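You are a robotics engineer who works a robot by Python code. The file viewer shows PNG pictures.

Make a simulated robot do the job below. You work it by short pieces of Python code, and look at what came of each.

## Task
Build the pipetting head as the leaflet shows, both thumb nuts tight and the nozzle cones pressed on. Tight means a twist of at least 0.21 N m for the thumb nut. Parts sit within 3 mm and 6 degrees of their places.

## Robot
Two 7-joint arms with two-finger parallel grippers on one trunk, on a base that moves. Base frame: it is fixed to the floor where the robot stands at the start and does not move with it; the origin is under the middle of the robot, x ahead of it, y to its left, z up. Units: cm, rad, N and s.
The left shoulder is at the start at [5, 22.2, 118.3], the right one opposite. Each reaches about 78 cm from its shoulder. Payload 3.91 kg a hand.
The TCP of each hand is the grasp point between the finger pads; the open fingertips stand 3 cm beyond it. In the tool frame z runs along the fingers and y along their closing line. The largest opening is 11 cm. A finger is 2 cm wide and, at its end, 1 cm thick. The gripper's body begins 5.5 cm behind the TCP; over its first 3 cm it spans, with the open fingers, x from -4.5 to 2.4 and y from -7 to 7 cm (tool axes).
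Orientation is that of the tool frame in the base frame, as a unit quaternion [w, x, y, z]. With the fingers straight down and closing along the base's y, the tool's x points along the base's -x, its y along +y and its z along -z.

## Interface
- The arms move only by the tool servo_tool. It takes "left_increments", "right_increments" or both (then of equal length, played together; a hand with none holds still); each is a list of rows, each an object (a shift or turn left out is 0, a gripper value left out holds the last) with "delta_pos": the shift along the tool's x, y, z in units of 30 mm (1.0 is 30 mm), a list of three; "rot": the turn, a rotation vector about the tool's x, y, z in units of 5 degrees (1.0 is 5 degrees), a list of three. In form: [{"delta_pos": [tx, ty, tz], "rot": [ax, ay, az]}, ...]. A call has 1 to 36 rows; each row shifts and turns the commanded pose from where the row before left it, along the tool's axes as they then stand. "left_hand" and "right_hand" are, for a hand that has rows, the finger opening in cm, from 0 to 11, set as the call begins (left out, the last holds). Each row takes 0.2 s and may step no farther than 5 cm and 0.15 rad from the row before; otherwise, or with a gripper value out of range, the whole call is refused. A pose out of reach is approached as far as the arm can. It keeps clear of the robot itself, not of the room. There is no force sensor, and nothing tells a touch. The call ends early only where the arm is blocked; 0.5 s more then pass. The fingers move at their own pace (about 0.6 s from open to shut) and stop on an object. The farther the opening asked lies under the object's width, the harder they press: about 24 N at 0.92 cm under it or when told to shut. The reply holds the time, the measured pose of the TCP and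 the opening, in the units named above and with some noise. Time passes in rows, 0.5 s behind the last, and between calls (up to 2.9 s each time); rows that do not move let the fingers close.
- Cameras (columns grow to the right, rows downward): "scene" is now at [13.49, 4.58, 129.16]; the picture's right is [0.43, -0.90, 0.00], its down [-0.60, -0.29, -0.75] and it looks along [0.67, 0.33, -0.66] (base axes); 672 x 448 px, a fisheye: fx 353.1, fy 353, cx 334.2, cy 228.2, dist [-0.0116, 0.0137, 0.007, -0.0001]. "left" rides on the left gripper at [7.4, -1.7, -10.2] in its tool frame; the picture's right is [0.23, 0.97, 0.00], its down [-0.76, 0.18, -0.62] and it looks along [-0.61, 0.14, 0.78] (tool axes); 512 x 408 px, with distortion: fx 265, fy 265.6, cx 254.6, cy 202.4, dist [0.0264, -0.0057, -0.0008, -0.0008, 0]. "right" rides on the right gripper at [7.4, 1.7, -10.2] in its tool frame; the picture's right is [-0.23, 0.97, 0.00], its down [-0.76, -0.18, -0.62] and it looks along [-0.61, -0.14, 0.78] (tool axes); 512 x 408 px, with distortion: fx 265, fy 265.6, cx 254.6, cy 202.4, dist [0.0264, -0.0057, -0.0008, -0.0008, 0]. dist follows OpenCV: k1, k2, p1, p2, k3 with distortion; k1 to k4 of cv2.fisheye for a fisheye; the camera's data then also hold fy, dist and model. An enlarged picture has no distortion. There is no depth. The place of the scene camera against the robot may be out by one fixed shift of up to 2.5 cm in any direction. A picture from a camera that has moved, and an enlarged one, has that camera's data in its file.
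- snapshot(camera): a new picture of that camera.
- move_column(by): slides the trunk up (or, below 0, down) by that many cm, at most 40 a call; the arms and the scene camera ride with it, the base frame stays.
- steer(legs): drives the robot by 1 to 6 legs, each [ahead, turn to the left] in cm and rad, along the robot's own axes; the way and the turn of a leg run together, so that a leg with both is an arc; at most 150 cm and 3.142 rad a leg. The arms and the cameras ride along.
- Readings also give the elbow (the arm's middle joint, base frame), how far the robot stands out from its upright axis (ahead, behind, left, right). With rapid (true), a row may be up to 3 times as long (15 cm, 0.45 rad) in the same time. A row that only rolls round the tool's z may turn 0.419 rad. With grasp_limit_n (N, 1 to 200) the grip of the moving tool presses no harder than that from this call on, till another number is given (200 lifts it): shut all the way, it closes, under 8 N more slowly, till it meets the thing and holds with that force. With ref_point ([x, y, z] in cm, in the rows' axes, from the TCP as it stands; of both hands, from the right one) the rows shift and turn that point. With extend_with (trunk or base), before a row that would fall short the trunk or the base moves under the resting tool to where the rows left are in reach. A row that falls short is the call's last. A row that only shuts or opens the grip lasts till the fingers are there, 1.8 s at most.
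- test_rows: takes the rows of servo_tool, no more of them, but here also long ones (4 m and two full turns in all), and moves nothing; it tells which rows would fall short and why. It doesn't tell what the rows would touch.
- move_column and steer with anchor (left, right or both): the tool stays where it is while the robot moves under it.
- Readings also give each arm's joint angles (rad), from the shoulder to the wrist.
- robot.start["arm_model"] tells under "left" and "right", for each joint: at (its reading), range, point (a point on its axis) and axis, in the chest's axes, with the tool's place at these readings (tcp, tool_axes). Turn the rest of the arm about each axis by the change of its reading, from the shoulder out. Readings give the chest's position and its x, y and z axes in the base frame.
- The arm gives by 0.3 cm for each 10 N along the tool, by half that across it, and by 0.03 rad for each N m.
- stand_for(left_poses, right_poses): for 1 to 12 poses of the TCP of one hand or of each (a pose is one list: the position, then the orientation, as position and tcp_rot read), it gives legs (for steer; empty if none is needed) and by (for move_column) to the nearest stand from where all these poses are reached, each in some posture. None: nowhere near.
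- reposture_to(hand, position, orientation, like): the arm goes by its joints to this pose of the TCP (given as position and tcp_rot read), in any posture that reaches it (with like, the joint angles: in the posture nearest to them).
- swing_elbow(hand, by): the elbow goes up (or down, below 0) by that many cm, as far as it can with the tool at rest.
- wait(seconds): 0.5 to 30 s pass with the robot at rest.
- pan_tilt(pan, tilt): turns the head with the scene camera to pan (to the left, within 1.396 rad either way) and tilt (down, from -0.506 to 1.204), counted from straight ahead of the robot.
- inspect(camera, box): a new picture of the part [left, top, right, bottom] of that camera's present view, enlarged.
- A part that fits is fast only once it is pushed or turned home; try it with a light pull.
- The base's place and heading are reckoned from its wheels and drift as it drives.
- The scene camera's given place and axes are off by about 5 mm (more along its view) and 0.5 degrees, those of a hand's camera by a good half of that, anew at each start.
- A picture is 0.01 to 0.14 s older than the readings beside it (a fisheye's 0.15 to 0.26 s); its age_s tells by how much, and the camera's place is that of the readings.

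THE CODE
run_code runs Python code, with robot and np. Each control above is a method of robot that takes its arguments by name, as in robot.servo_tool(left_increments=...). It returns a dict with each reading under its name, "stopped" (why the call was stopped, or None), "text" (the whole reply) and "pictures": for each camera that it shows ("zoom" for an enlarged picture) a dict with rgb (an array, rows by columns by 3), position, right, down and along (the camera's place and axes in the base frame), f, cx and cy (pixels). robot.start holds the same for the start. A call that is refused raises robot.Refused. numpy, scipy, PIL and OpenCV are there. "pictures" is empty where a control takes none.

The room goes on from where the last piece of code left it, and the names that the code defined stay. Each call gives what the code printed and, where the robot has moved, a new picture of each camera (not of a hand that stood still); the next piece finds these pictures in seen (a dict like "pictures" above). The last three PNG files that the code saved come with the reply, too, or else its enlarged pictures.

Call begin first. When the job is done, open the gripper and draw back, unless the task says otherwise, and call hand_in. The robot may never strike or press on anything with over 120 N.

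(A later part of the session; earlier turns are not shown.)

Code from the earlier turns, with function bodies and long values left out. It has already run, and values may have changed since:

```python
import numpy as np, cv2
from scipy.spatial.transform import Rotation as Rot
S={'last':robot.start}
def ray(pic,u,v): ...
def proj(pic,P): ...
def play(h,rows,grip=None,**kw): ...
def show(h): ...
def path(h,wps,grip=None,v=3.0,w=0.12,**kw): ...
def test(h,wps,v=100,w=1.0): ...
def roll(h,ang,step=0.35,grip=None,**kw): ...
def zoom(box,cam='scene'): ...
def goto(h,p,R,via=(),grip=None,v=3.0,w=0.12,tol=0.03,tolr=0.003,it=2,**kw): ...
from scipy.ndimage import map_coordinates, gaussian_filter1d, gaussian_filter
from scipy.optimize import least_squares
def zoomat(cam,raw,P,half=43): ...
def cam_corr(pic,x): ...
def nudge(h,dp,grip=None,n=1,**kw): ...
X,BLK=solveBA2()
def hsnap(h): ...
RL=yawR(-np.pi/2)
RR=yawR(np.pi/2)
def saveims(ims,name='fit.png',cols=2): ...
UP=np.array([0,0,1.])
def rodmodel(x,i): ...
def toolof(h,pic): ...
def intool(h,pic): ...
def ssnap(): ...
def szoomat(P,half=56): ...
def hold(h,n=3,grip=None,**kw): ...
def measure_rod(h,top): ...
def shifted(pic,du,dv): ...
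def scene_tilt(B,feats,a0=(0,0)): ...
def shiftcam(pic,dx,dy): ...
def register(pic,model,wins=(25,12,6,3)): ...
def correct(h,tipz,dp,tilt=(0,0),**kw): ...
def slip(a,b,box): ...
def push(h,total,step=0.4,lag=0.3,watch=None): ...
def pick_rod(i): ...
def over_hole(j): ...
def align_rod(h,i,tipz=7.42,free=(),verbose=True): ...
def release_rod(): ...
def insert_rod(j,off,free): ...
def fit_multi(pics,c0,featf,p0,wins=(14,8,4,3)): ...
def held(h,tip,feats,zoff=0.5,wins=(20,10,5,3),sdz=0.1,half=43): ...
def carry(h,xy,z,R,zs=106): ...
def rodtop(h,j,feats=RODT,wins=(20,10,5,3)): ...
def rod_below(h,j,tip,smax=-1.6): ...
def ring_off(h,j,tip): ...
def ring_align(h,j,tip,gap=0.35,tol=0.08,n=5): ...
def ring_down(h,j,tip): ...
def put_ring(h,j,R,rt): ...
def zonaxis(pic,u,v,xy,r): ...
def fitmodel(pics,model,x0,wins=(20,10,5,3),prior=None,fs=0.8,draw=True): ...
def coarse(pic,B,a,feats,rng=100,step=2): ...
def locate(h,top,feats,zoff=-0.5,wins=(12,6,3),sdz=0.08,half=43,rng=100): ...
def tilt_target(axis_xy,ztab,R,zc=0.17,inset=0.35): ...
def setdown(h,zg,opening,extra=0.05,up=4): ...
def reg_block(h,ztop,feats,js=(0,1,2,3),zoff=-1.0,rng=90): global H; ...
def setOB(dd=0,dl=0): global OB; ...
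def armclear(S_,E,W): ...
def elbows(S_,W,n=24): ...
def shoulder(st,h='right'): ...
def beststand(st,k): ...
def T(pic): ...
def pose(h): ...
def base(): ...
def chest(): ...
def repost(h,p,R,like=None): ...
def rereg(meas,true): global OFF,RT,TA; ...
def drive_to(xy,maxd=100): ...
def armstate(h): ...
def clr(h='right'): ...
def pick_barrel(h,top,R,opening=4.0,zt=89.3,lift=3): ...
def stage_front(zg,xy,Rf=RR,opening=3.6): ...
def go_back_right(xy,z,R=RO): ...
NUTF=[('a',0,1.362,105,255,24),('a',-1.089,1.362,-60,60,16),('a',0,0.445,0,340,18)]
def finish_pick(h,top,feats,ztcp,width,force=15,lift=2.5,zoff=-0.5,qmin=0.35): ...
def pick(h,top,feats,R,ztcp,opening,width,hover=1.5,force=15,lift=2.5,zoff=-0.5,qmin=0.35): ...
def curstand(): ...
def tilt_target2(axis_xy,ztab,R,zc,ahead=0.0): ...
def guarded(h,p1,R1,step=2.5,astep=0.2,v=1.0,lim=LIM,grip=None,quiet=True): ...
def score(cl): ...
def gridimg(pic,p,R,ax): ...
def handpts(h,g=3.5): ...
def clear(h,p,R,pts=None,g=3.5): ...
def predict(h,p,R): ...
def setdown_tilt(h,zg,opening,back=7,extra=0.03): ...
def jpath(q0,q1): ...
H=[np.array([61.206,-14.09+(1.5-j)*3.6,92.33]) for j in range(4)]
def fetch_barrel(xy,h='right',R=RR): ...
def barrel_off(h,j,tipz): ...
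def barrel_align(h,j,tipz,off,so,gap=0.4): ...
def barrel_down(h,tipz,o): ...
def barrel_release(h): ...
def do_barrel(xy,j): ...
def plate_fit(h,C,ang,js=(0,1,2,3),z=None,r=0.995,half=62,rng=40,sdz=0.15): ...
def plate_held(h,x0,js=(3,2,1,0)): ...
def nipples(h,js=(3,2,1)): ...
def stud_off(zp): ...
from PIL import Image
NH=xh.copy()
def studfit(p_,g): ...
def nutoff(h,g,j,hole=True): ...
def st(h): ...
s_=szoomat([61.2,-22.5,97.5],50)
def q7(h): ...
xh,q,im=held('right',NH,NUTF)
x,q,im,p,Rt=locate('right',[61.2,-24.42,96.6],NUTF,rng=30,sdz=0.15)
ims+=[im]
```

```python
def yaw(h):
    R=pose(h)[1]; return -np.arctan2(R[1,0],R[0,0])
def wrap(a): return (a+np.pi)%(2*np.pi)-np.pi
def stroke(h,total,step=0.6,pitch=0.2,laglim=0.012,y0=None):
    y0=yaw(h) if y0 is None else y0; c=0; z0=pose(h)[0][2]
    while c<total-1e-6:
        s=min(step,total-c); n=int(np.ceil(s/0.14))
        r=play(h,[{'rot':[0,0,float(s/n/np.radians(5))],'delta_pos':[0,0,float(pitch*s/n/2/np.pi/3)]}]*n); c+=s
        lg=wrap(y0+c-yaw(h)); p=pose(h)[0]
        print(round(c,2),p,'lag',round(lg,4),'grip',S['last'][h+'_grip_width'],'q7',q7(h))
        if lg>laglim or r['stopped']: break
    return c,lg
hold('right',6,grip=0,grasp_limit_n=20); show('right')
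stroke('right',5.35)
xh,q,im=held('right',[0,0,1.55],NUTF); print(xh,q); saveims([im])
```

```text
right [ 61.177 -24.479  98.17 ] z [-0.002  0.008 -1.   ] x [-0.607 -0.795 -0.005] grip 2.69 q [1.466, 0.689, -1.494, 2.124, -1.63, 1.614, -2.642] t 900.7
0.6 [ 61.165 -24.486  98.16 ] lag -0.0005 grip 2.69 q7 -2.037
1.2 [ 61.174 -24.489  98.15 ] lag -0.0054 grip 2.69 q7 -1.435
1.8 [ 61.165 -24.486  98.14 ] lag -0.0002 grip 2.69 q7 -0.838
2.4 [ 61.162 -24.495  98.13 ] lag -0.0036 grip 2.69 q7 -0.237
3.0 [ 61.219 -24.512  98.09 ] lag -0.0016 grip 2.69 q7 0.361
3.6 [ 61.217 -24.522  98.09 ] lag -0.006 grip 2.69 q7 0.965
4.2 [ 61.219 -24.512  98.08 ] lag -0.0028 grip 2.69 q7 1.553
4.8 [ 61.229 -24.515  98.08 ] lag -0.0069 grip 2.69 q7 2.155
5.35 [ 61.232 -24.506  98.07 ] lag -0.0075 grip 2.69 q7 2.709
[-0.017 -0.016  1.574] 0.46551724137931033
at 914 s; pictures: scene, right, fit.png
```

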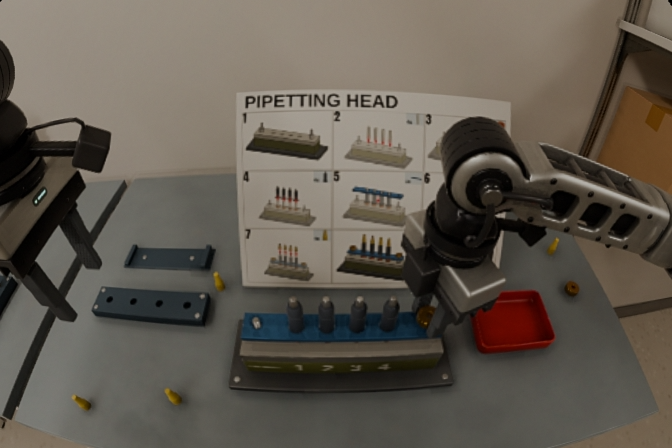

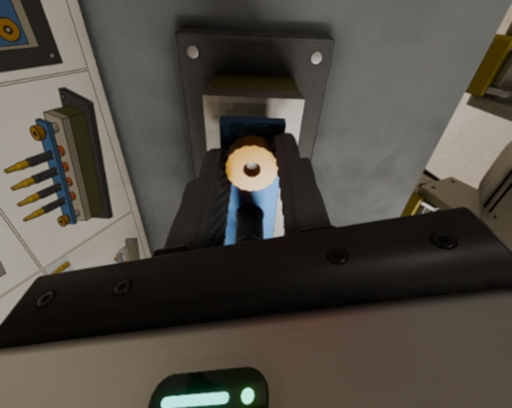

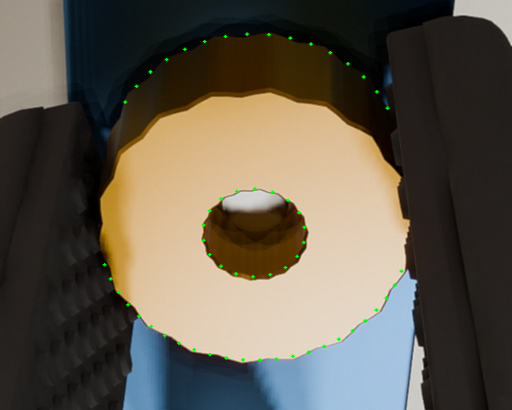

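```python
def rewind(h,g,ztop,q0=-2.65,dz=1.7):
    hold(h,3,grip=3.6)
    roll(h,q0-q7(h),step=0.35)
    x,q,im,p,Rt=locate(h,[g[0],g[1],ztop],NUTF,rng=30,sdz=0.15); e=Rt.T@(x-p); print('nut',x,round(q,2),'in tool',e)
    assert q>0.35 and np.linalg.norm(e[:2])<0.3
    dp=x-p+[0,0,dz]; dp[:2]*=0.7
    if np.linalg.norm(dp)>0.06: nudge(h,dp,n=2)
    return x,im
zt=96.48
for k in range(2):
    x,im=rewind('right',[61.17,-24.42],zt)
    hold('right',6,grip=0,grasp_limit_n=20); show('right')
    c,lg=stroke('right',5.35,pitch=0.125); zt-=0.1
    if c<5.3: break
xh,q,im2=held('right',[0,0,1.7],NUTF); print(xh,q); saveims([im,im2])
```

```text
nut [ 61.241 -24.248  96.514] 0.52 in tool [-0.041  0.033  1.705]
right [ 61.151 -24.461  98.24 ] z [-0.001  0.004 -1.   ] x [-0.607 -0.795 -0.002] grip 2.64 q [1.436, 0.688, -1.485, 2.124, -1.656, 1.62, -2.644] t 920.9
0.6 [ 61.141 -24.458  98.22 ] lag -0.0024 grip 2.64 q7 -2.04
1.2 [ 61.138 -24.436  98.21 ] lag 0.0066 grip 2.64 q7 -1.445
1.8 [ 61.16  -24.432  98.2  ] lag 0.0023 grip 2.64 q7 -0.848
2.4 [ 61.147 -24.439  98.18 ] lag 0.0036 grip 2.64 q7 -0.248
3.0 [ 61.147 -24.439  98.17 ] lag 0.0028 grip 2.64 q7 0.353
3.6 [ 61.147 -24.439  98.16 ] lag 0.0047 grip 2.64 q7 0.948
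4.2 [ 61.171 -24.394  98.09 ] lag 0.0012 grip 2.64 q7 1.55
4.8 [ 61.183 -24.387  98.08 ] lag 0.0014 grip 2.64 q7 2.143
5.35 [ 61.183 -24.387  98.06 ] lag -0.003 grip 2.64 q7 2.693
nut [ 61.056 -24.436  96.412] 0.48 in tool [-0.069 -0.016  1.747]
right [ 61.265 -24.463  98.16 ] z [ 0.004  0.008 -1.   ] x [-0.615 -0.789 -0.008] grip 2.7 q [1.436, 0.688, -1.489, 2.126, -1.663, 1.614, -2.632] t 940.8
0.6 [ 61.281 -24.479  98.15 ] lag -0.0006 grip 2.7 q7 -2.032
1.2 [ 61.285 -24.501  98.14 ] lag 0.0026 grip 2.7 q7 -1.438
1.8 [ 61.27  -24.517  98.13 ] lag 0.0035 grip 2.7 q7 -0.836
2.4 [ 61.078 -24.46   98.08 ] lag -0.0008 grip 2.69 q7 -0.237
3.0 [ 61.08  -24.419  98.07 ] lag 0.0028 grip 2.62 q7 0.353
3.6 [ 61.083 -24.41   98.06 ] lag 0.0021 grip 2.62 q7 0.958
4.2 [ 61.099 -24.425  98.05 ] lag 0.0011 grip 2.62 q7 1.553
4.8 [ 61.096 -24.434  98.04 ] lag -0.0012 grip 2.62 q7 2.152
5.35 [ 61.074 -24.438  98.03 ] lag -0.0037 grip 2.62 q7 2.702
[-0.03  -0.003  1.728] 0.603448275862069
at 953 s; pictures: scene, fit.png
```

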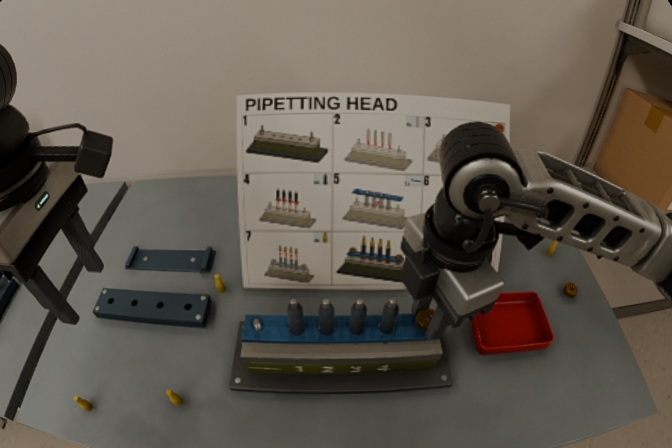

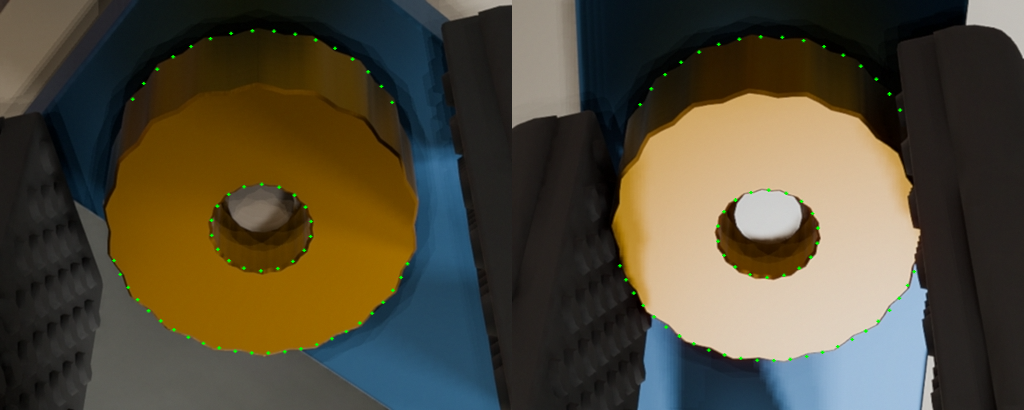

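```python
from scipy.ndimage import map_coordinates
def knurl(h,tip,ret=False):
    tip=np.array(tip,float); raw=intool(h,hsnap(h)); z_=intool(h,cam_corr(zoomat(h,raw,tip+[0,0,0.5],43),X[h]))
    x,q,ims=fitmodel([z_],lambda x,i:(x,-UP,NUTF),tip,wins=(10,5,3),prior=lambda x:(x[2]-tip[2])/0.1*2)
    th=np.radians(np.r_[np.arange(-60,60,0.5),np.arange(120,240,0.5)]); rs=np.arange(1.22,1.52,0.005)
    G=gaussian_filter(z_['rgb'].astype(float),(1,1,0))
    P=x+np.stack([np.outer(np.cos(th),rs),np.outer(np.sin(th),rs),np.zeros((len(th),len(rs)))],-1)
    uv=proj(z_,P.reshape(-1,3)); I=np.stack([map_coordinates(G[...,c],[uv[:,1],uv[:,0]],order=1,mode='nearest') for c in range(3)],-1).reshape(len(th),len(rs),3)
    g=np.linalg.norm(np.gradient(I,axis=1),axis=2); rr=rs[g.argmax(1)]
    from scipy.ndimage import uniform_filter1d
    n=len(th)//2; d=np.r_[rr[:n]-uniform_filter1d(rr[:n],40),rr[n:]-uniform_filter1d(rr[n:],40)]; d=np.clip(d,-0.03,0.03)
    A={N:(d*np.exp(1j*N*th)).mean() for N in range(12,29)}
    if ret: return x,A,ims[0]
    return x,A,ims[0]
x,A,im=knurl('right',[0,0,1.72]); print(x,{N:round(abs(a)*1000,1) for N,a in A.items()})
```

```text
[-0.042 -0.006  1.742] {12: np.float64(1.1), 13: np.float64(1.1), 14: np.float64(1.7), 15: np.float64(1.1), 16: np.float64(4.8), 17: np.float64(1.1), 18: np.float64(9.0), 19: np.float64(1.1), 20: np.float64(4.1), 21: np.float64(1.3), 22: np.float64(1.1), 23: np.float64(1.0), 24: np.float64(0.9), 25: np.float64(1.1), 26: np.float64(0.7), 27: np.float64(0.7), 28: np.float64(0.4)}
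at 953 s; pictures: 1600_zoom.png
```

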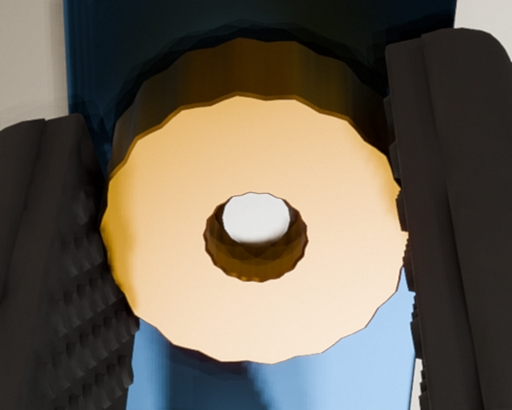

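```python
def kph(h,tip):
    x,A,im=knurl(h,tip); return np.degrees(np.angle(A[18]))/18,abs(A[18])*1000,x,im
def stroke2(h,total,step=0.52,pitch=0.125,laglim=0.012,sliplim=3.0,tip=(0,0,1.72)):
    y0=yaw(h); c=0; k0,a,x,im=kph(h,tip); print('phase',round(k0,1),round(a,1),x); ims=[im]; why=None
    while c<total-1e-6:
        s=min(step,total-c); n=int(np.ceil(s/0.14))
        r=play(h,[{'rot':[0,0,float(s/n/np.radians(5))],'delta_pos':[0,0,float(pitch*s/n/2/np.pi/3)]}]*n); c+=s
        lg=wrap(y0+c-yaw(h)); p=pose(h)[0]; w=S['last'][h+'_grip_width']; q=q7(h)
        k,a,x,im=kph(h,x); dk=(k-k0+10)%20-10; k0=k; ims.append(im)
        print(round(c,2),p,'lag',round(lg,4),'grip',w,'q7',q,'slip',round(dk,1),'amp',round(a,1),x)
        if lg>laglim: why='lag'
        if abs(dk)>sliplim and a>3: why='slip'
        if r['stopped']: why='stopped'
        if why: break
    saveims(ims[-2:]); return why
x,im=rewind('right',[61.17,-24.42],96.3)
hold('right',6,grip=0,grasp_limit_n=20); show('right')
why=stroke2('right',5.3); print(why)
```

```text
nut [ 61.165 -24.345  96.287] 0.48 in tool [ 0.096 -0.008  1.806]
right [ 61.206 -24.488  98.02 ] z [ 0.002  0.007 -1.   ] x [-0.605 -0.797 -0.007] grip 2.72 q [1.428, 0.688, -1.475, 2.126, -1.663, 1.625, -2.644] t 959.6
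phase -5.0 8.7 [0.007 0.005 1.725]
0.52 [ 61.203 -24.497  98.01 ] lag -0.0048 grip 2.72 q7 -2.119 slip -0.1 amp 9.4 [-0.    -0.004  1.742]
1.04 [ 61.213 -24.5    98.   ] lag -0.01 grip 2.72 q7 -1.597 slip 0.0 amp 9.0 [ 0.005 -0.007  1.739]
1.56 [ 61.2   -24.507  97.99 ] lag -0.0081 grip 2.72 q7 -1.077 slip -0.4 amp 8.8 [ 0.007 -0.008  1.733]
2.08 [ 61.188 -24.513  97.98 ] lag -0.0081 grip 2.72 q7 -0.557 slip 0.6 amp 9.5 [ 0.006 -0.006  1.728]
2.6 [ 61.195 -24.453  98.04 ] lag -0.0048 grip 2.72 q7 -0.038 slip -1.0 amp 9.8 [ 0.023 -0.011  1.71 ]
3.12 [ 61.195 -24.453  98.03 ] lag -0.0044 grip 2.72 q7 0.475 slip -0.7 amp 9.7 [ 0.007 -0.006  1.731]
3.64 [ 61.186 -24.45   98.02 ] lag -0.0074 grip 2.72 q7 0.995 slip 0.9 amp 10.0 [ 0.009 -0.012  1.726]
4.16 [ 61.191 -24.431  98.01 ] lag -0.0036 grip 2.72 q7 1.511 slip -0.7 amp 9.6 [ 0.    -0.008  1.744]
4.68 [ 61.21  -24.437  98.   ] lag -0.0073 grip 2.72 q7 2.026 slip -0.3 amp 8.1 [-0.013 -0.012  1.766]
5.2 [ 61.201 -24.434  98.   ] lag -0.0081 grip 2.72 q7 2.55 slip -0.0 amp 9.0 [-0.014 -0.006  1.759]
5.3 [ 61.21  -24.437  98.   ] lag -0.0057 grip 2.72 q7 2.646 slip -0.2 amp 8.0 [-0.009 -0.004  1.749]
None
at 972 s; pictures: scene, right, fit.png
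```

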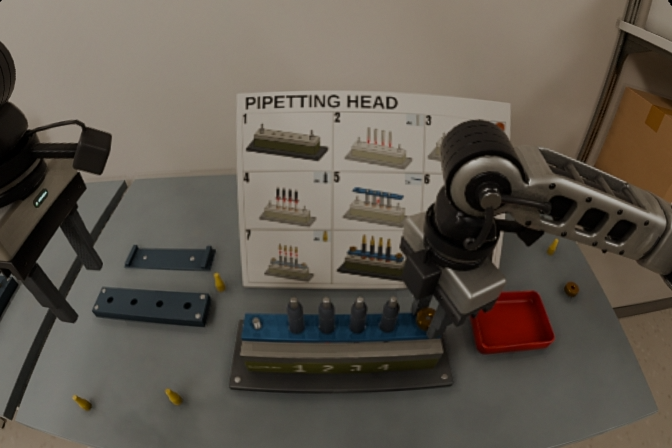

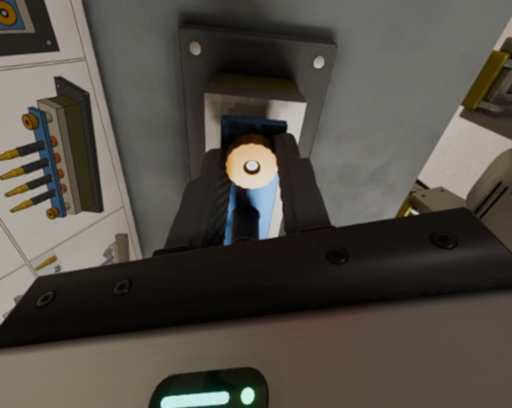

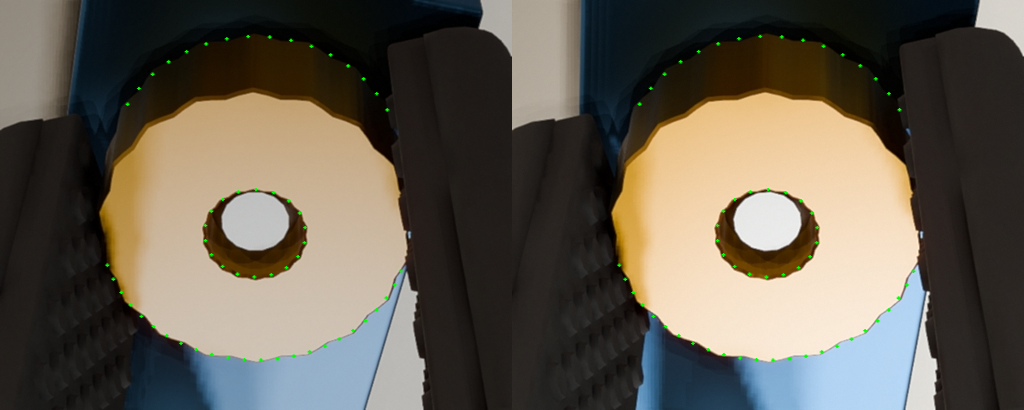

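```python
x,im=rewind('right',[61.17,-24.42],96.2)
hold('right',6,grip=0,grasp_limit_n=20); show('right')
why=stroke2('right',5.2); print(why)
```

```text
nut [ 61.256 -24.191  96.287] 0.48 in tool [ 0.073 -0.001  1.894]
right [ 61.077 -24.502  97.84 ] z [ 0.001  0.004 -1.   ] x [-0.612 -0.79  -0.004] grip 2.7 q [1.445, 0.689, -1.494, 2.128, -1.656, 1.614, -2.634] t 980.2
phase -3.4 9.6 [-0.096  0.002  1.651]
0.52 [ 61.051 -24.484  97.83 ] lag -0.0056 grip 2.7 q7 -2.11 slip -0.4 amp 8.2 [-0.092 -0.009  1.66 ]
1.04 [ 61.05  -24.452  97.83 ] lag 0.002 grip 2.7 q7 -1.595 slip 0.1 amp 11.5 [-0.084 -0.009  1.648]
1.56 [ 61.103 -24.447  97.91 ] lag 0.0039 grip 2.69 q7 -1.075 slip 8.5 amp 7.4 [-0.05  -0.019  1.711]
slip
at 984 s; pictures: scene, right, fit.png
```

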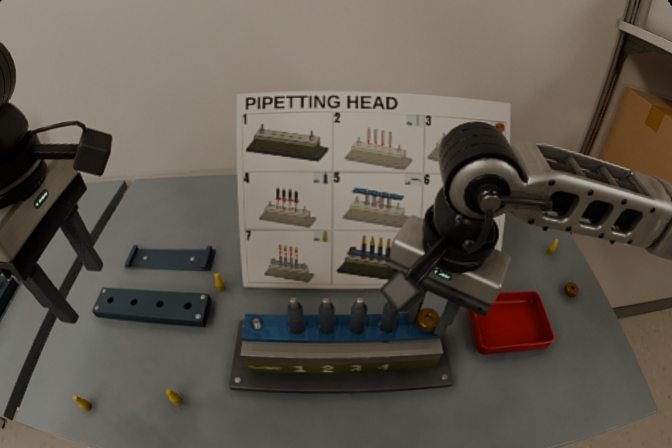

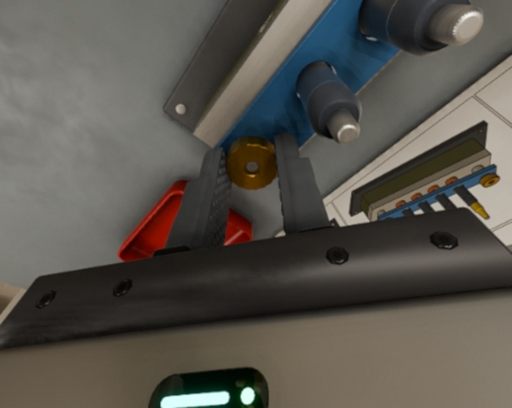

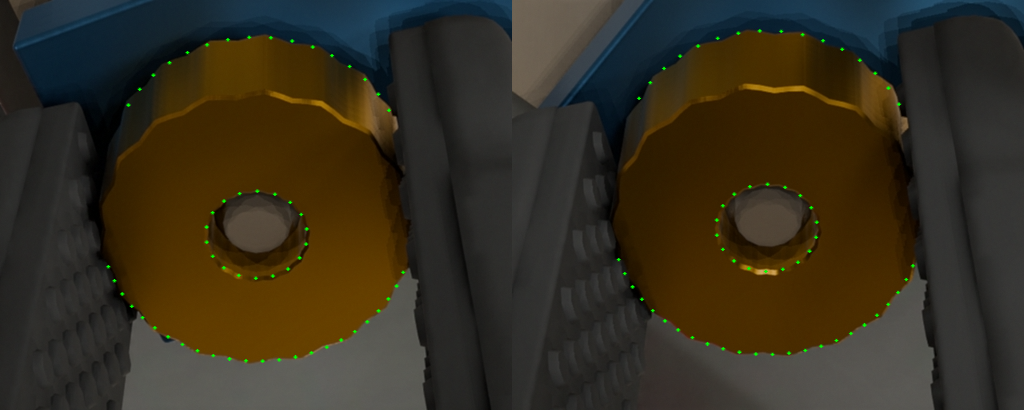

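```python
hold('right',4,grip=0,grasp_limit_n=200); show('right')
why=stroke2('right',0.7,step=0.1,pitch=0,laglim=0.05,sliplim=20); print(why)
```

```text
right [ 61.103 -24.447  97.91 ] z [ 0.003  0.001 -1.   ] x [-0.798  0.602 -0.002] grip 2.66 q [1.407, 0.682, -1.454, 2.126, -1.674, 1.648, -1.075] t 985.1
phase 4.8 7.5 [-0.067 -0.021  1.741]
0.1 [ 61.103 -24.447  97.91 ] lag 0.0058 grip 2.66 q7 -0.981 slip 1.5 amp 7.7 [-0.071 -0.022  1.75 ]
0.2 [ 61.116 -24.44   97.91 ] lag 0.0025 grip 2.66 q7 -0.878 slip -0.9 amp 9.0 [-0.07  -0.022  1.749]
0.3 [ 61.116 -24.44   97.91 ] lag 0.0063 grip 2.66 q7 -0.782 slip 0.2 amp 7.9 [-0.068 -0.021  1.745]
0.4 [ 61.125 -24.443  97.9  ] lag 0.0018 grip 2.66 q7 -0.681 slip -0.5 amp 8.3 [-0.056 -0.014  1.733]
0.5 [ 61.135 -24.446  97.9  ] lag 0.0086 grip 2.66 q7 -0.59 slip -0.3 amp 8.1 [-0.055 -0.027  1.733]
0.6 [ 61.139 -24.468  97.9  ] lag 0.0102 grip 2.66 q7 -0.494 slip -1.2 amp 7.0 [-0.042 -0.023  1.708]
0.7 [ 61.148 -24.471  97.9  ] lag 0.0037 grip 2.66 q7 -0.389 slip 0.1 amp 7.2 [-0.03  -0.014  1.69 ]
None
at 989 s; pictures: scene, right, fit.png
```

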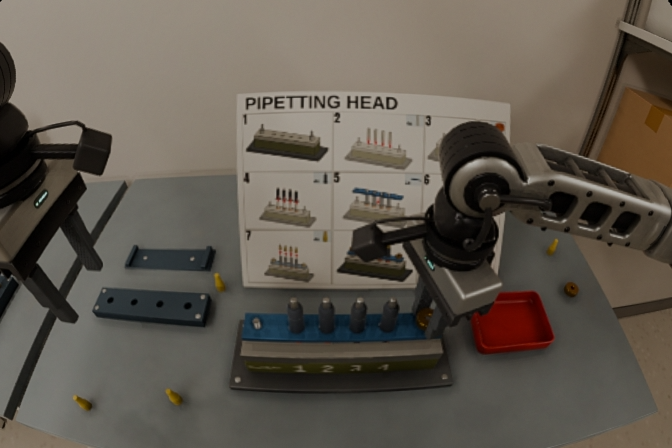

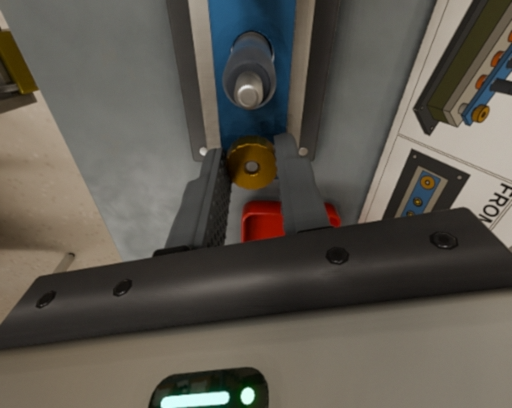

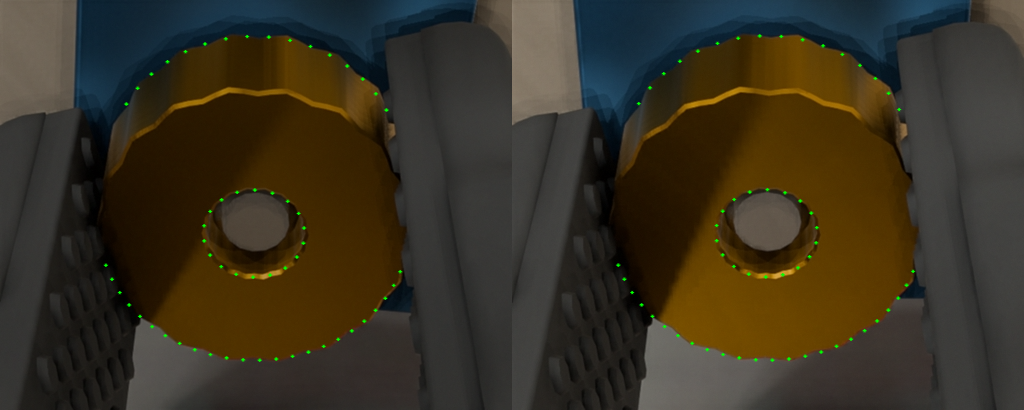

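```python
raw=hsnap('right'); print({k:(v if k!='rgb' else v.shape) for k,v in raw.items()})
Image.fromarray(raw['rgb']).resize((1024,816)).save('a.png')
```

```text
{'position': array([ 61.305, -17.22 , 108.062]), 'right': array([ 1.   , -0.004, -0.005]), 'down': array([-0.   , -0.786,  0.619]), 'along': array([-0.007, -0.619, -0.786]), 'f': 265.0, 'cx': 254.6, 'cy': 202.4, 'fy': 265.6, 'dist': array([ 0.026, -0.006, -0.001, -0.001,  0.   ]), 'model': 'radial', 'age_s': 0.03, 'rgb': (408, 512, 3)}
at 989 s; pictures: a.png
```

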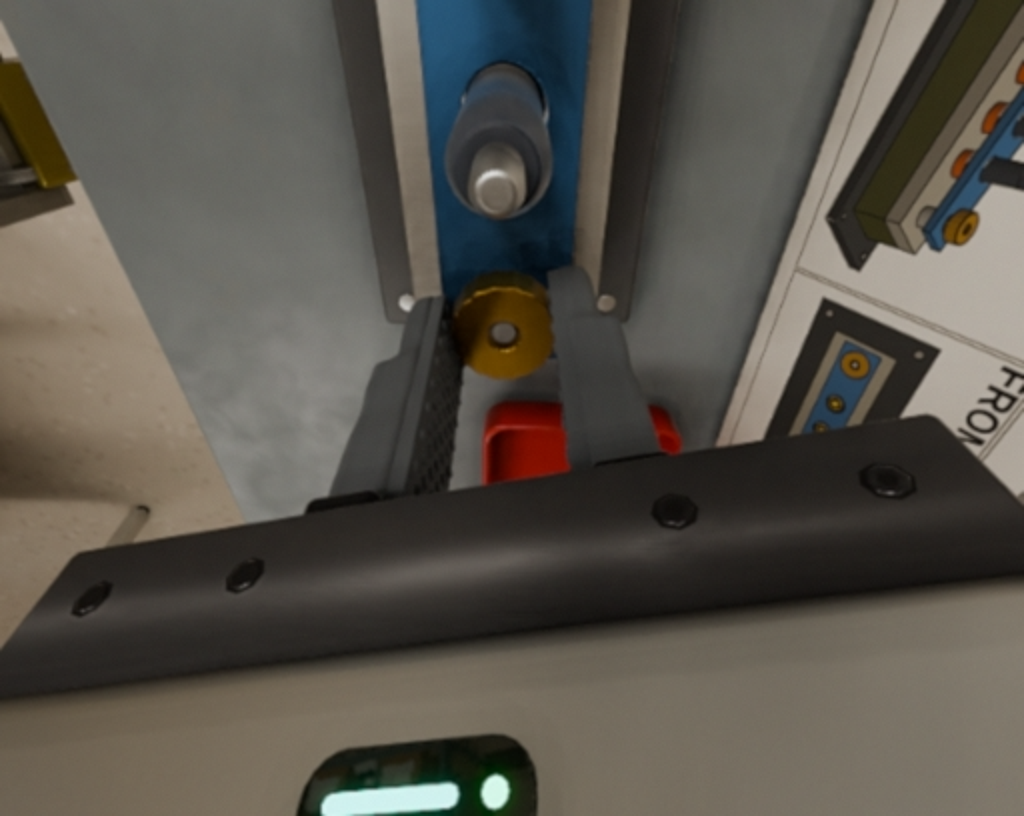

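```python
def leafhit(o,d):
    n=np.array([27,0,-15.6]); return o+d*((np.array([73.2,0,86])-o)@n)/(d@n)
def zhit(z): return lambda o,d:o+d*(z-o[2])/d[2]
def patches(h,spec):
    return [cam_corr(zoom([max(0,min(426,u-43)),max(0,v-34.4),max(0,min(426,u-43))+86,max(0,v-34.4)+68.8],h),X[h]) for (u,v),_,_ in spec]
def springback(h,spec,A,B):
    obs=[]
    for ((u,v),hit,rad),a,b in zip(spec,A,B):
        ga=cv2.cvtColor(a['rgb'],cv2.COLOR_RGB2GRAY); gb=cv2.cvtColor(b['rgb'],cv2.COLOR_RGB2GRAY)
        gb=np.clip(gb*(ga.mean()/gb.mean()),0,255).astype(np.uint8)
        m=np.zeros_like(ga); cv2.circle(m,(256,205),rad,255,-1)
        P=cv2.goodFeaturesToTrack(cv2.GaussianBlur(ga,(0,0),1.5),12,0.15,15,mask=m,blockSize=9)
        if P is None: continue
        Q,s,e=cv2.calcOpticalFlowPyrLK(ga,gb,P,None,winSize=(31,31),maxLevel=3)
        P=P[s[:,0]==1,0];Q=Q[s[:,0]==1,0]; print((u,v),len(P),np.median(Q-P,0).round(2),np.std(Q-P,0).round(2))
        for p_,q_ in zip(P,Q): obs.append((a,hit(*ray(a,*p_)),q_))
    p,R=toolof(h,A[0])
    def res(x):
        Rr=Rot.from_rotvec(x[3:]).as_matrix()
        return np.concatenate([proj(a,p+Rr.T@(P-p-x[:3]))-q for a,P,q in obs])
    s=least_squares(res,np.zeros(6),loss='soft_l1',f_scale=0.5,x_scale=[1,1,1,.05,.05,.05])
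    print('move',s.x[:3],'rot',s.x[3:].round(4),'rms',np.median(np.abs(s.fun)).round(2),'twist N m',round(-s.x[5]/0.03,2)); return s.x
spec=[((247,93),zhit(100.3),70),((252,166),zhit(96.1),55),((465,105),leafhit,190),((440,175),leafhit,150),((25,85),zhit(25),250),((65,250),zhit(0),110),((203,150),zhit(87.2),30)]
A=patches('right',spec); y1=yaw('right'); show('right')
hold('right',4,grip=3.6); show('right'); y2=yaw('right'); print('yaw reading change',y2-y1)
B=patches('right',spec); sb=springback('right',spec,A,B)
saveims([a['rgb'] for a in A[:2]+B[:2]])
```

```text
right [ 61.148 -24.471  97.9  ] z [-0.004  0.007 -1.   ] x [-0.226  0.974  0.008] grip 2.66 q [1.379, 0.681, -1.422, 2.121, -1.681, 1.667, -0.389] t 988.8
right [ 61.298 -24.421  97.72 ] z [-0.003  0.006 -1.   ] x [-0.216  0.976  0.006] grip 3.65 q [1.377, 0.681, -1.424, 2.119, -1.682, 1.665, -0.379] t 990.5
yaw reading change 0.009931543301066936
(247, 93) 8 [-23.59   7.33] [0.41 0.45]
(252, 166) 2 [-5.42  5.91] [0.15 0.03]
(465, 105) 11 [  6.43 -11.  ] [0.79 1.14]
(440, 175) 7 [ 8.95 -6.85] [1.05 0.63]
(25, 85) 4 [ 6.36 17.96] [2.64 0.69]
(65, 250) 2 [18.95  9.41] [0.23 0.07]
(203, 150) 4 [-6.78 -8.26] [40.96 25.91]
move [ 0.05   0.002 -0.112] rot [ 0.    -0.001 -0.012] rms 0.18 twist N m 0.39
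at 991 s; pictures: scene, right, fit.png
```

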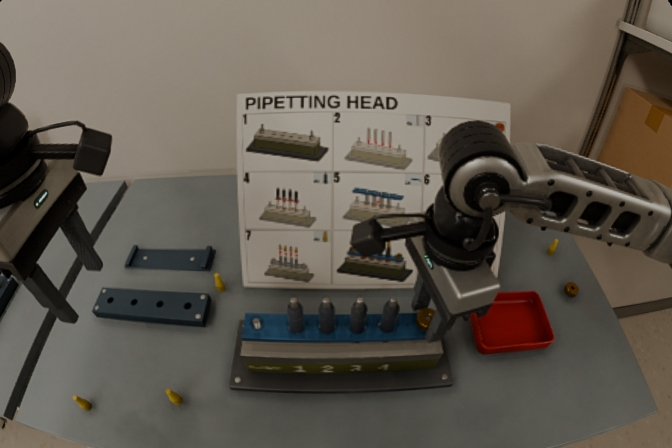

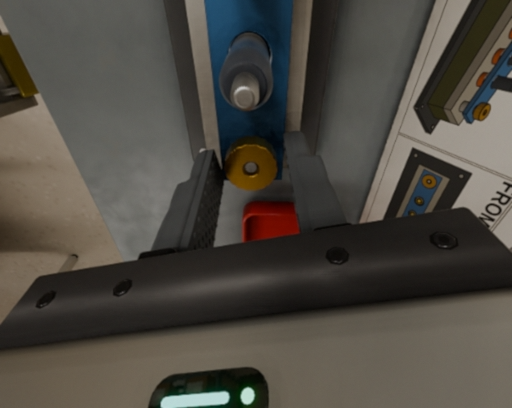

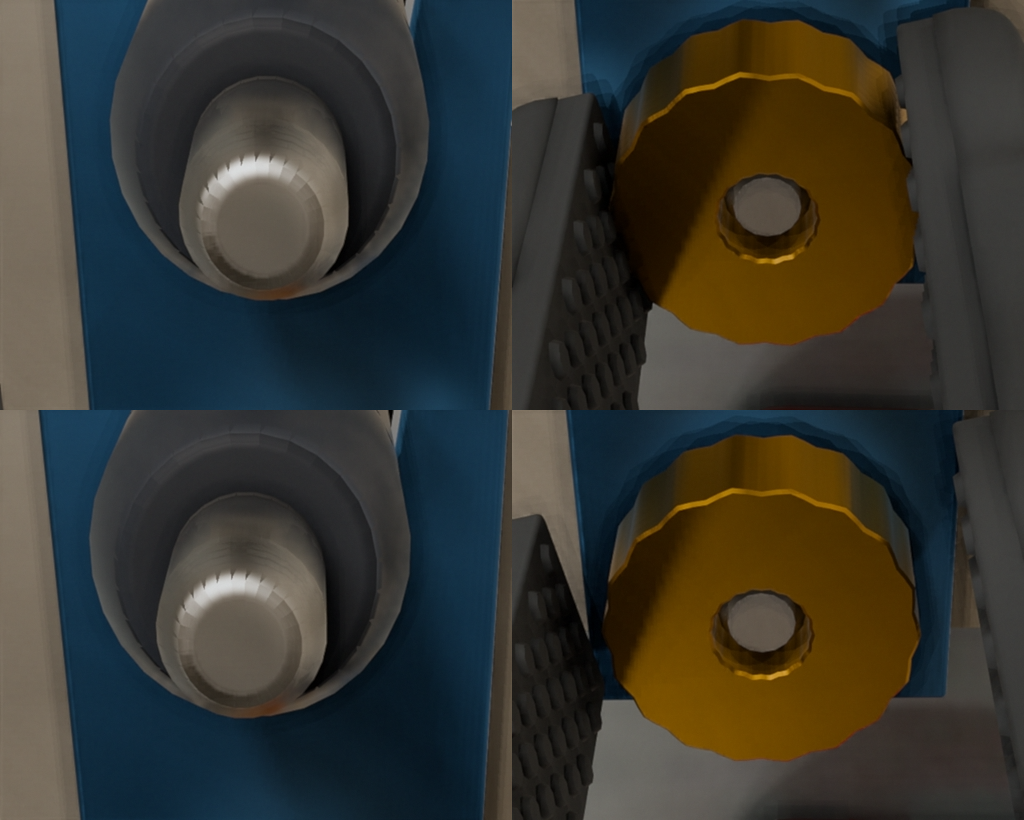

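```python
nudge('right',[-0.04,0,0.12],n=2)
hold('right',6,grip=0,grasp_limit_n=200); show('right')
why=stroke2('right',0.2,step=0.1,pitch=0,laglim=0.05,sliplim=20); print(why)
raw=hsnap('right')
def mkspec(h,raw,g,j):
    pts=[(np.r_[H[j][:2],100.4],zhit(100.3),70),(np.r_[g[:2],96.1],zhit(96.1),55)]
    return [(tuple(proj(raw,P).round()),f,r) for P,f,r in pts]
spec=mkspec('right',raw,[61.2,-24.42],3)+[((465,125),leafhit,190),((430,185),leafhit,130),((25,60),zhit(25),250),((45,230),zhit(0),150)]
A=patches('right',spec); y1=yaw('right'); show('right')
hold('right',4,grip=3.6); show('right'); y2=yaw('right'); print('yaw reading change',y2-y1)
B=patches('right',spec); sb=springback('right',spec,A,B)
saveims([a['rgb'] for a in A])
```

```text
right [ 61.241 -24.331  97.91 ] z [-0.001  0.004 -1.   ] x [-0.216  0.976  0.004] grip 2.66 q [1.379, 0.681, -1.422, 2.124, -1.682, 1.667, -0.375] t 992.7
phase 3.4 7.5 [-0.07  -0.002  1.747]
0.1 [ 61.232 -24.328  97.91 ] lag 0.0128 grip 2.66 q7 -0.286 slip -0.2 amp 7.7 [-0.072  0.001  1.749]
0.2 [ 61.232 -24.328  97.91 ] lag 0.0147 grip 2.66 q7 -0.188 slip 0.2 amp 7.8 [-0.073  0.001  1.744]
None
right [ 61.232 -24.328  97.91 ] z [ 0.002  0.004 -1.   ] x [-0.033  0.999  0.004] grip 2.66 q [1.372, 0.681, -1.414, 2.126, -1.688, 1.672, -0.188] t 993.9
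right [ 61.123 -24.38   97.87 ] z [ 0.004  0.005 -1.   ] x [-0.022  1.     0.005] grip 3.65 q [1.37, 0.681, -1.414, 2.129, -1.688, 1.674, -0.175] t 994.8
yaw reading change 0.011168109405703897
(np.float64(215.0), np.float64(97.0)) 8 [ 7.65 -1.06] [0.28 0.43]
(np.float64(252.0), np.float64(167.0)) 12 [11.88 -1.72] [27.1  29.96]
(465, 125) 4 [ 18.98 -16.  ] [1.43 0.87]
(430, 185) 7 [ 20.44 -13.38] [0.48 0.79]
(25, 60) 3 [15.44 18.97] [0.69 0.9 ]
(45, 230) 12 [21.54 11.74] [1.28 0.66]
move [-0.107 -0.001 -0.015] rot [-0.    -0.    -0.013] rms 0.19 twist N m 0.44
at 995 s; pictures: scene, right, fit.png
```

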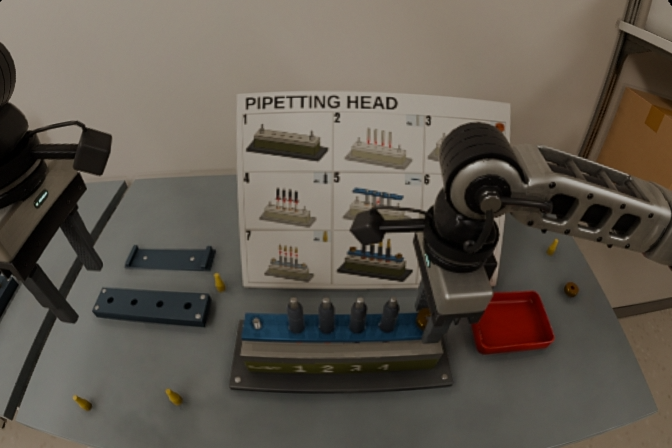

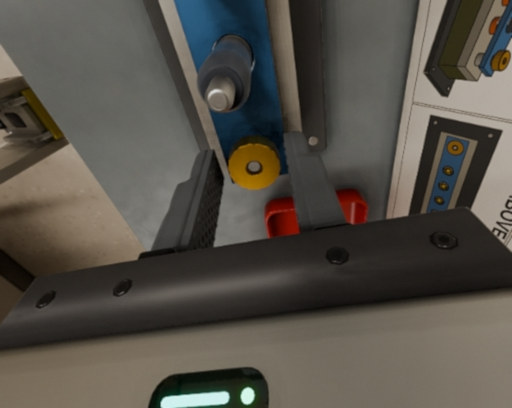

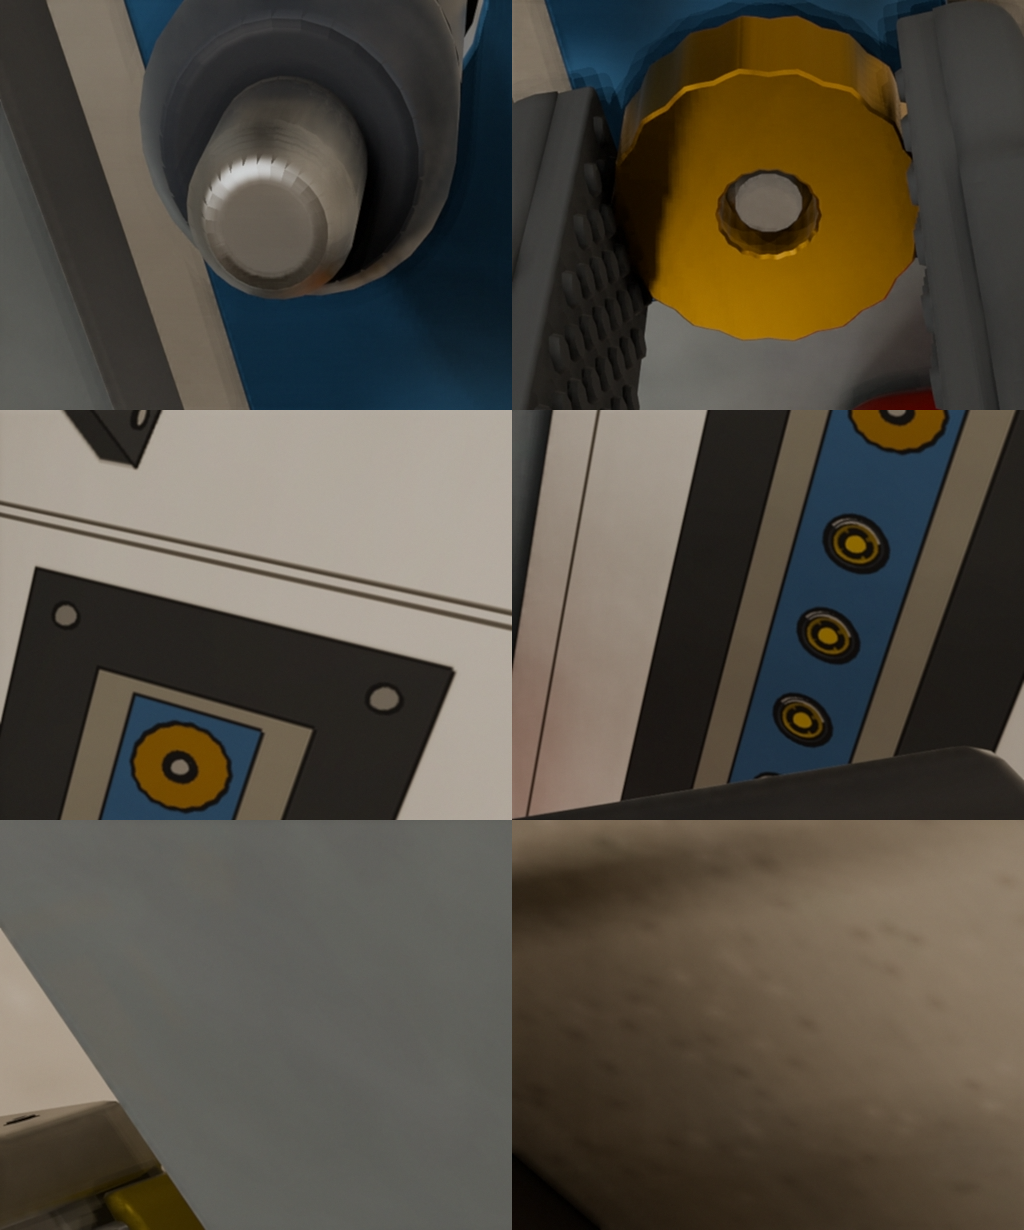

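```python
hold('right',2,grip=4.4); nudge('right',[0,0,3],n=3); nudge('right',[0,0,6],n=3); show('right')
print(clear('right',np.array([70,-55.7,89.5]),RR,g=4.4))
print(test('right',[(np.array([70,-55.7,107]),RR),(np.array([70,-55.7,89.5]),RR)]))
goto('right',[70,-55.7,97],RR,via=[(np.array([70,-55.7,107.]),RR)],it=0); show('right')
x,q,im,p,Rt=locate('right',[70,-55.7,87.62],NUTF); print(x,q,p); saveims([im])
s_=szoomat([61.2,-23,95.5],40); Image.fromarray(s_['rgb']).save('b.png')
```

```text
right [ 61.216 -24.418 106.92 ] z [ 0.004  0.005 -1.   ] x [-0.022  1.     0.005] grip 4.46 q [1.639, 0.663, -1.36, 2.089, -1.398, 1.758, -0.157] t 997.7
{'leaf': 8.084535176486185, 'foot': 13.383546131200251, 'wedge': 14.75558460854606, 'wall': 30.05000000000001, 'shelf': 18.036906608396016, 'tray': 7.400000000000003, 'table': 8.950000000000003}
every row is in reach
right [ 69.987 -55.786  96.95 ] z [-0.005 -0.004 -1.   ] x [-0.004  1.    -0.004] grip 4.46 q [1.333, 1.237, -1.353, 1.571, -1.649, 1.567, -1.264] t 1001.3
[ 69.963 -56.067  87.655] 0.7413793103448276 [ 69.979 -55.768  97.071]
at 1001 s; pictures: scene, right, fit.png, b.png
```

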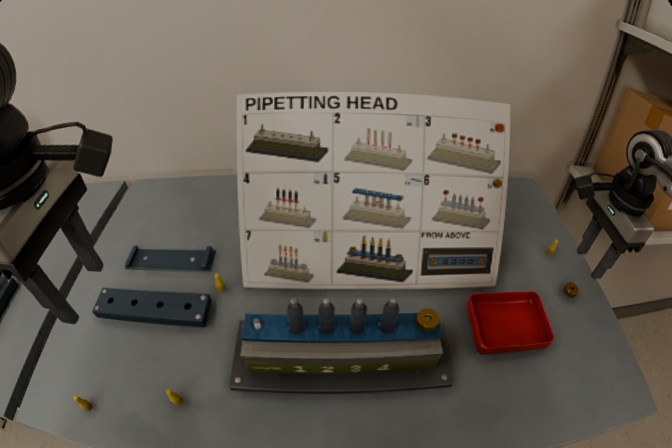

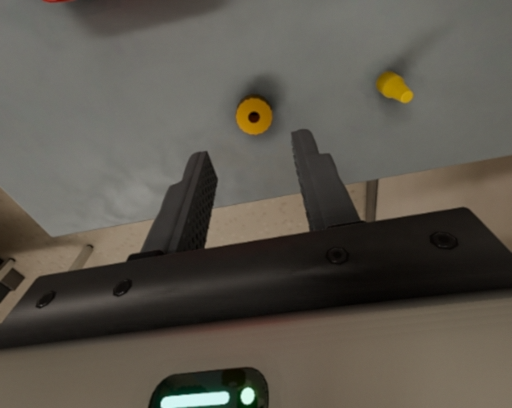

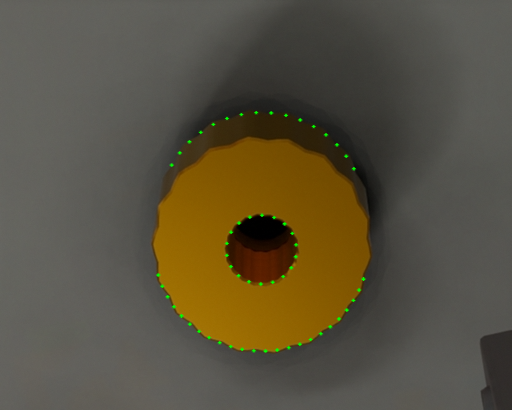

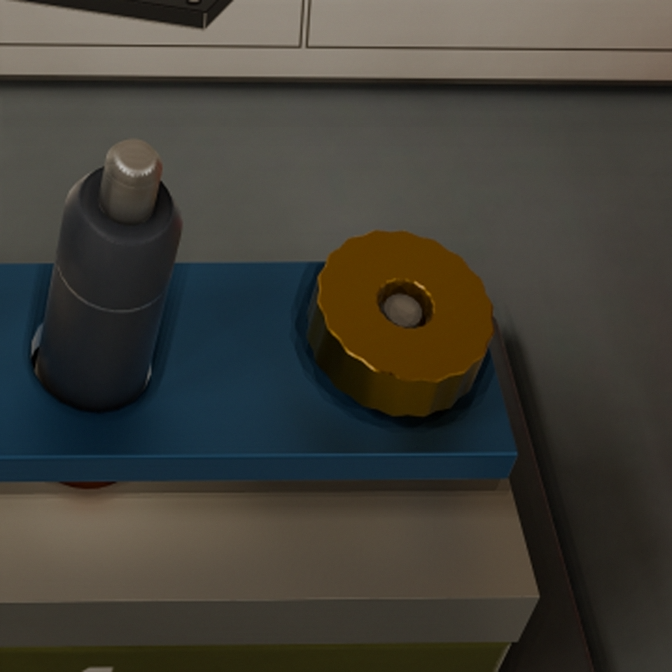

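```python
print(test('left',[(np.array([55,25,110.]),RL)]))
goto('left',[55,25,110],RL,it=0); show('left')
zg=pick('right',[69.96,-56.05,87.62],NUTF,RR,89.5,4.4,2.7,force=20); print(zg); show('right')
xh,q,im=held('right',[0,0,zg-87.62],NUTF); print(xh,q); saveims([im]); NH=xh.copy()
print(test('right',[(np.array([69.96,-56,106]),RR),(np.array([61.2,-30,106]),RR),(np.array([61.2,-3.9,106]),RR),(np.array([61.2,-3.9,98]),RR)]))
```

```text
every row is in reach
left [ 55.021  25.03  110.09 ] z [-0.001 -0.008 -1.   ] x [ 0.003 -1.     0.008] grip 5.46 q [1.618, 1.628, -1.183, 2.192, -1.302, 1.918, -0.942] t 1002.7
part [ 69.954 -55.931  87.629] 0.74 tool [ 69.884 -55.925  96.142]
part [ 69.924 -55.923  87.617] 0.59 tool [ 69.945 -55.776  92.   ]
part [ 69.814 -55.808  87.609] 0.53 tool [ 69.943 -55.756  90.166]
right [ 70.022 -56.089  89.55 ] z [ 0.007 -0.002 -1.   ] x [-0.006  1.    -0.002] grip 2.67 q [1.192, 1.215, -1.389, 1.525, -1.698, 1.388, -1.278] t 1008.6
89.54999999999997
right [ 69.864 -56.167  91.97 ] z [ 0.005 -0.004 -1.   ] x [-0.002  1.    -0.004] grip 2.67 q [1.232, 1.23, -1.363, 1.548, -1.684, 1.452, -1.276] t 1009.7
[-0.009 -0.02   1.92 ] 0.5
every row is in reach
at 1010 s; pictures: scene, right, left, fit.png
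```

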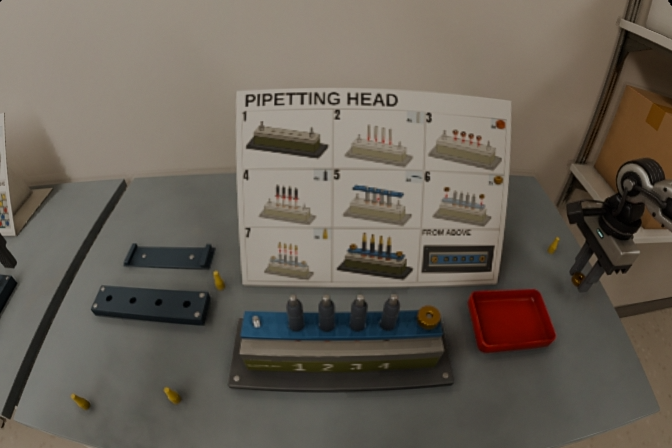

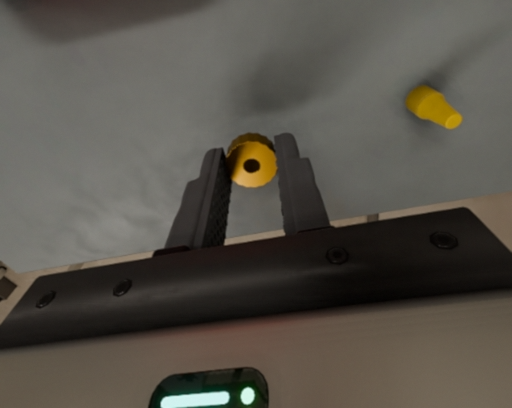

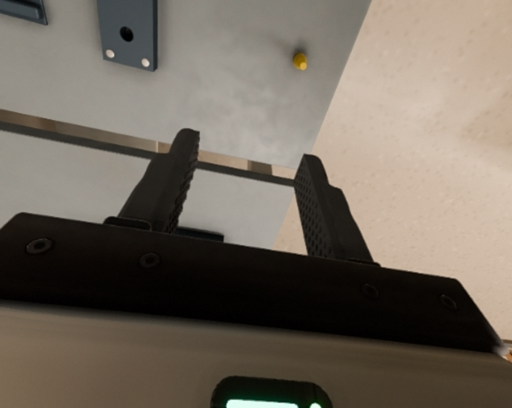

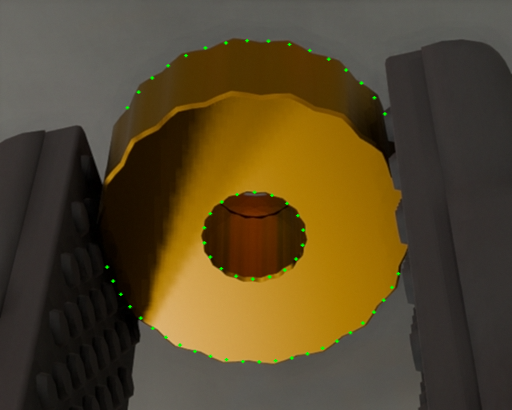

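```python
am=robot.start['arm_model']['right']
print([(j['range']) for j in (am['joints'] if 'joints' in am else [])] or am)
path('right',[(np.array([69.9,-56.1,106]),RR),(np.array([61.2,-40,106]),RR),(np.array([61.2,-14,106]),RR)]); show('right')
print(S['last']['right_elbow'], base(), chest())
```

```text
{'at': [1.81235, 0.3255, -1.35455, 1.63764, -1.31353, 1.84132, -1.76924], 'range': [[-1.15192, 2.96706], [-0.40143, 2.56563], [-2.56563, 2.56563], [0.03491, 2.51327], [-2.86234, 2.86234], [-2.00713, 2.00713], [-3.00197, 3.00197]], 'point': [[5.0, -15.78, 0.0], [5.0, -22.22, 0.0], [13.21, -25.08, 2.02], [32.88, -29.89, 7.31], [36.5, -21.7, 10.26], [40.22, -3.2, 15.5], [40.22, -3.2, 10.0]], 'axis': [[0.0, -1.0, 0.0], [0.2392, 0.0, -0.971], [0.92, -0.3198, 0.2266], [-0.3003, -0.2033, 0.9319], [0.19, 0.9447, 0.2673], [-0.9804, 0.1972, 0.0001], [-0.0001, 0.0002, -1.0]], 'slides': [False, False, False, False, False, False, False], 'tcp': [40.22, -3.2, -3.5], 'tool_axes': [[-1.0, 0.0, 0.0001], [0.0, 1.0, 0.0002], [-0.0001, 0.0002, -1.0]]}
right [ 61.223 -13.744 106.04 ] z [-0.001  0.002 -1.   ] x [0.006 1.    0.002] grip 2.67 q [1.635, 0.298, -1.398, 1.885, -1.45, 1.733, 0.024] t 1014.4
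[66.98, -24.22, 120.22] (array([ 26.133, -12.859]), np.float64(-0.01958472634373809)) (array([ 26.251, -12.706, 118.06 ]), array([[ 1.   ,  0.013, -0.   ],
       [-0.013,  1.   , -0.   ],
       [ 0.   ,  0.   ,  1.   ]]))
at 1014 s; pictures: scene, right
```

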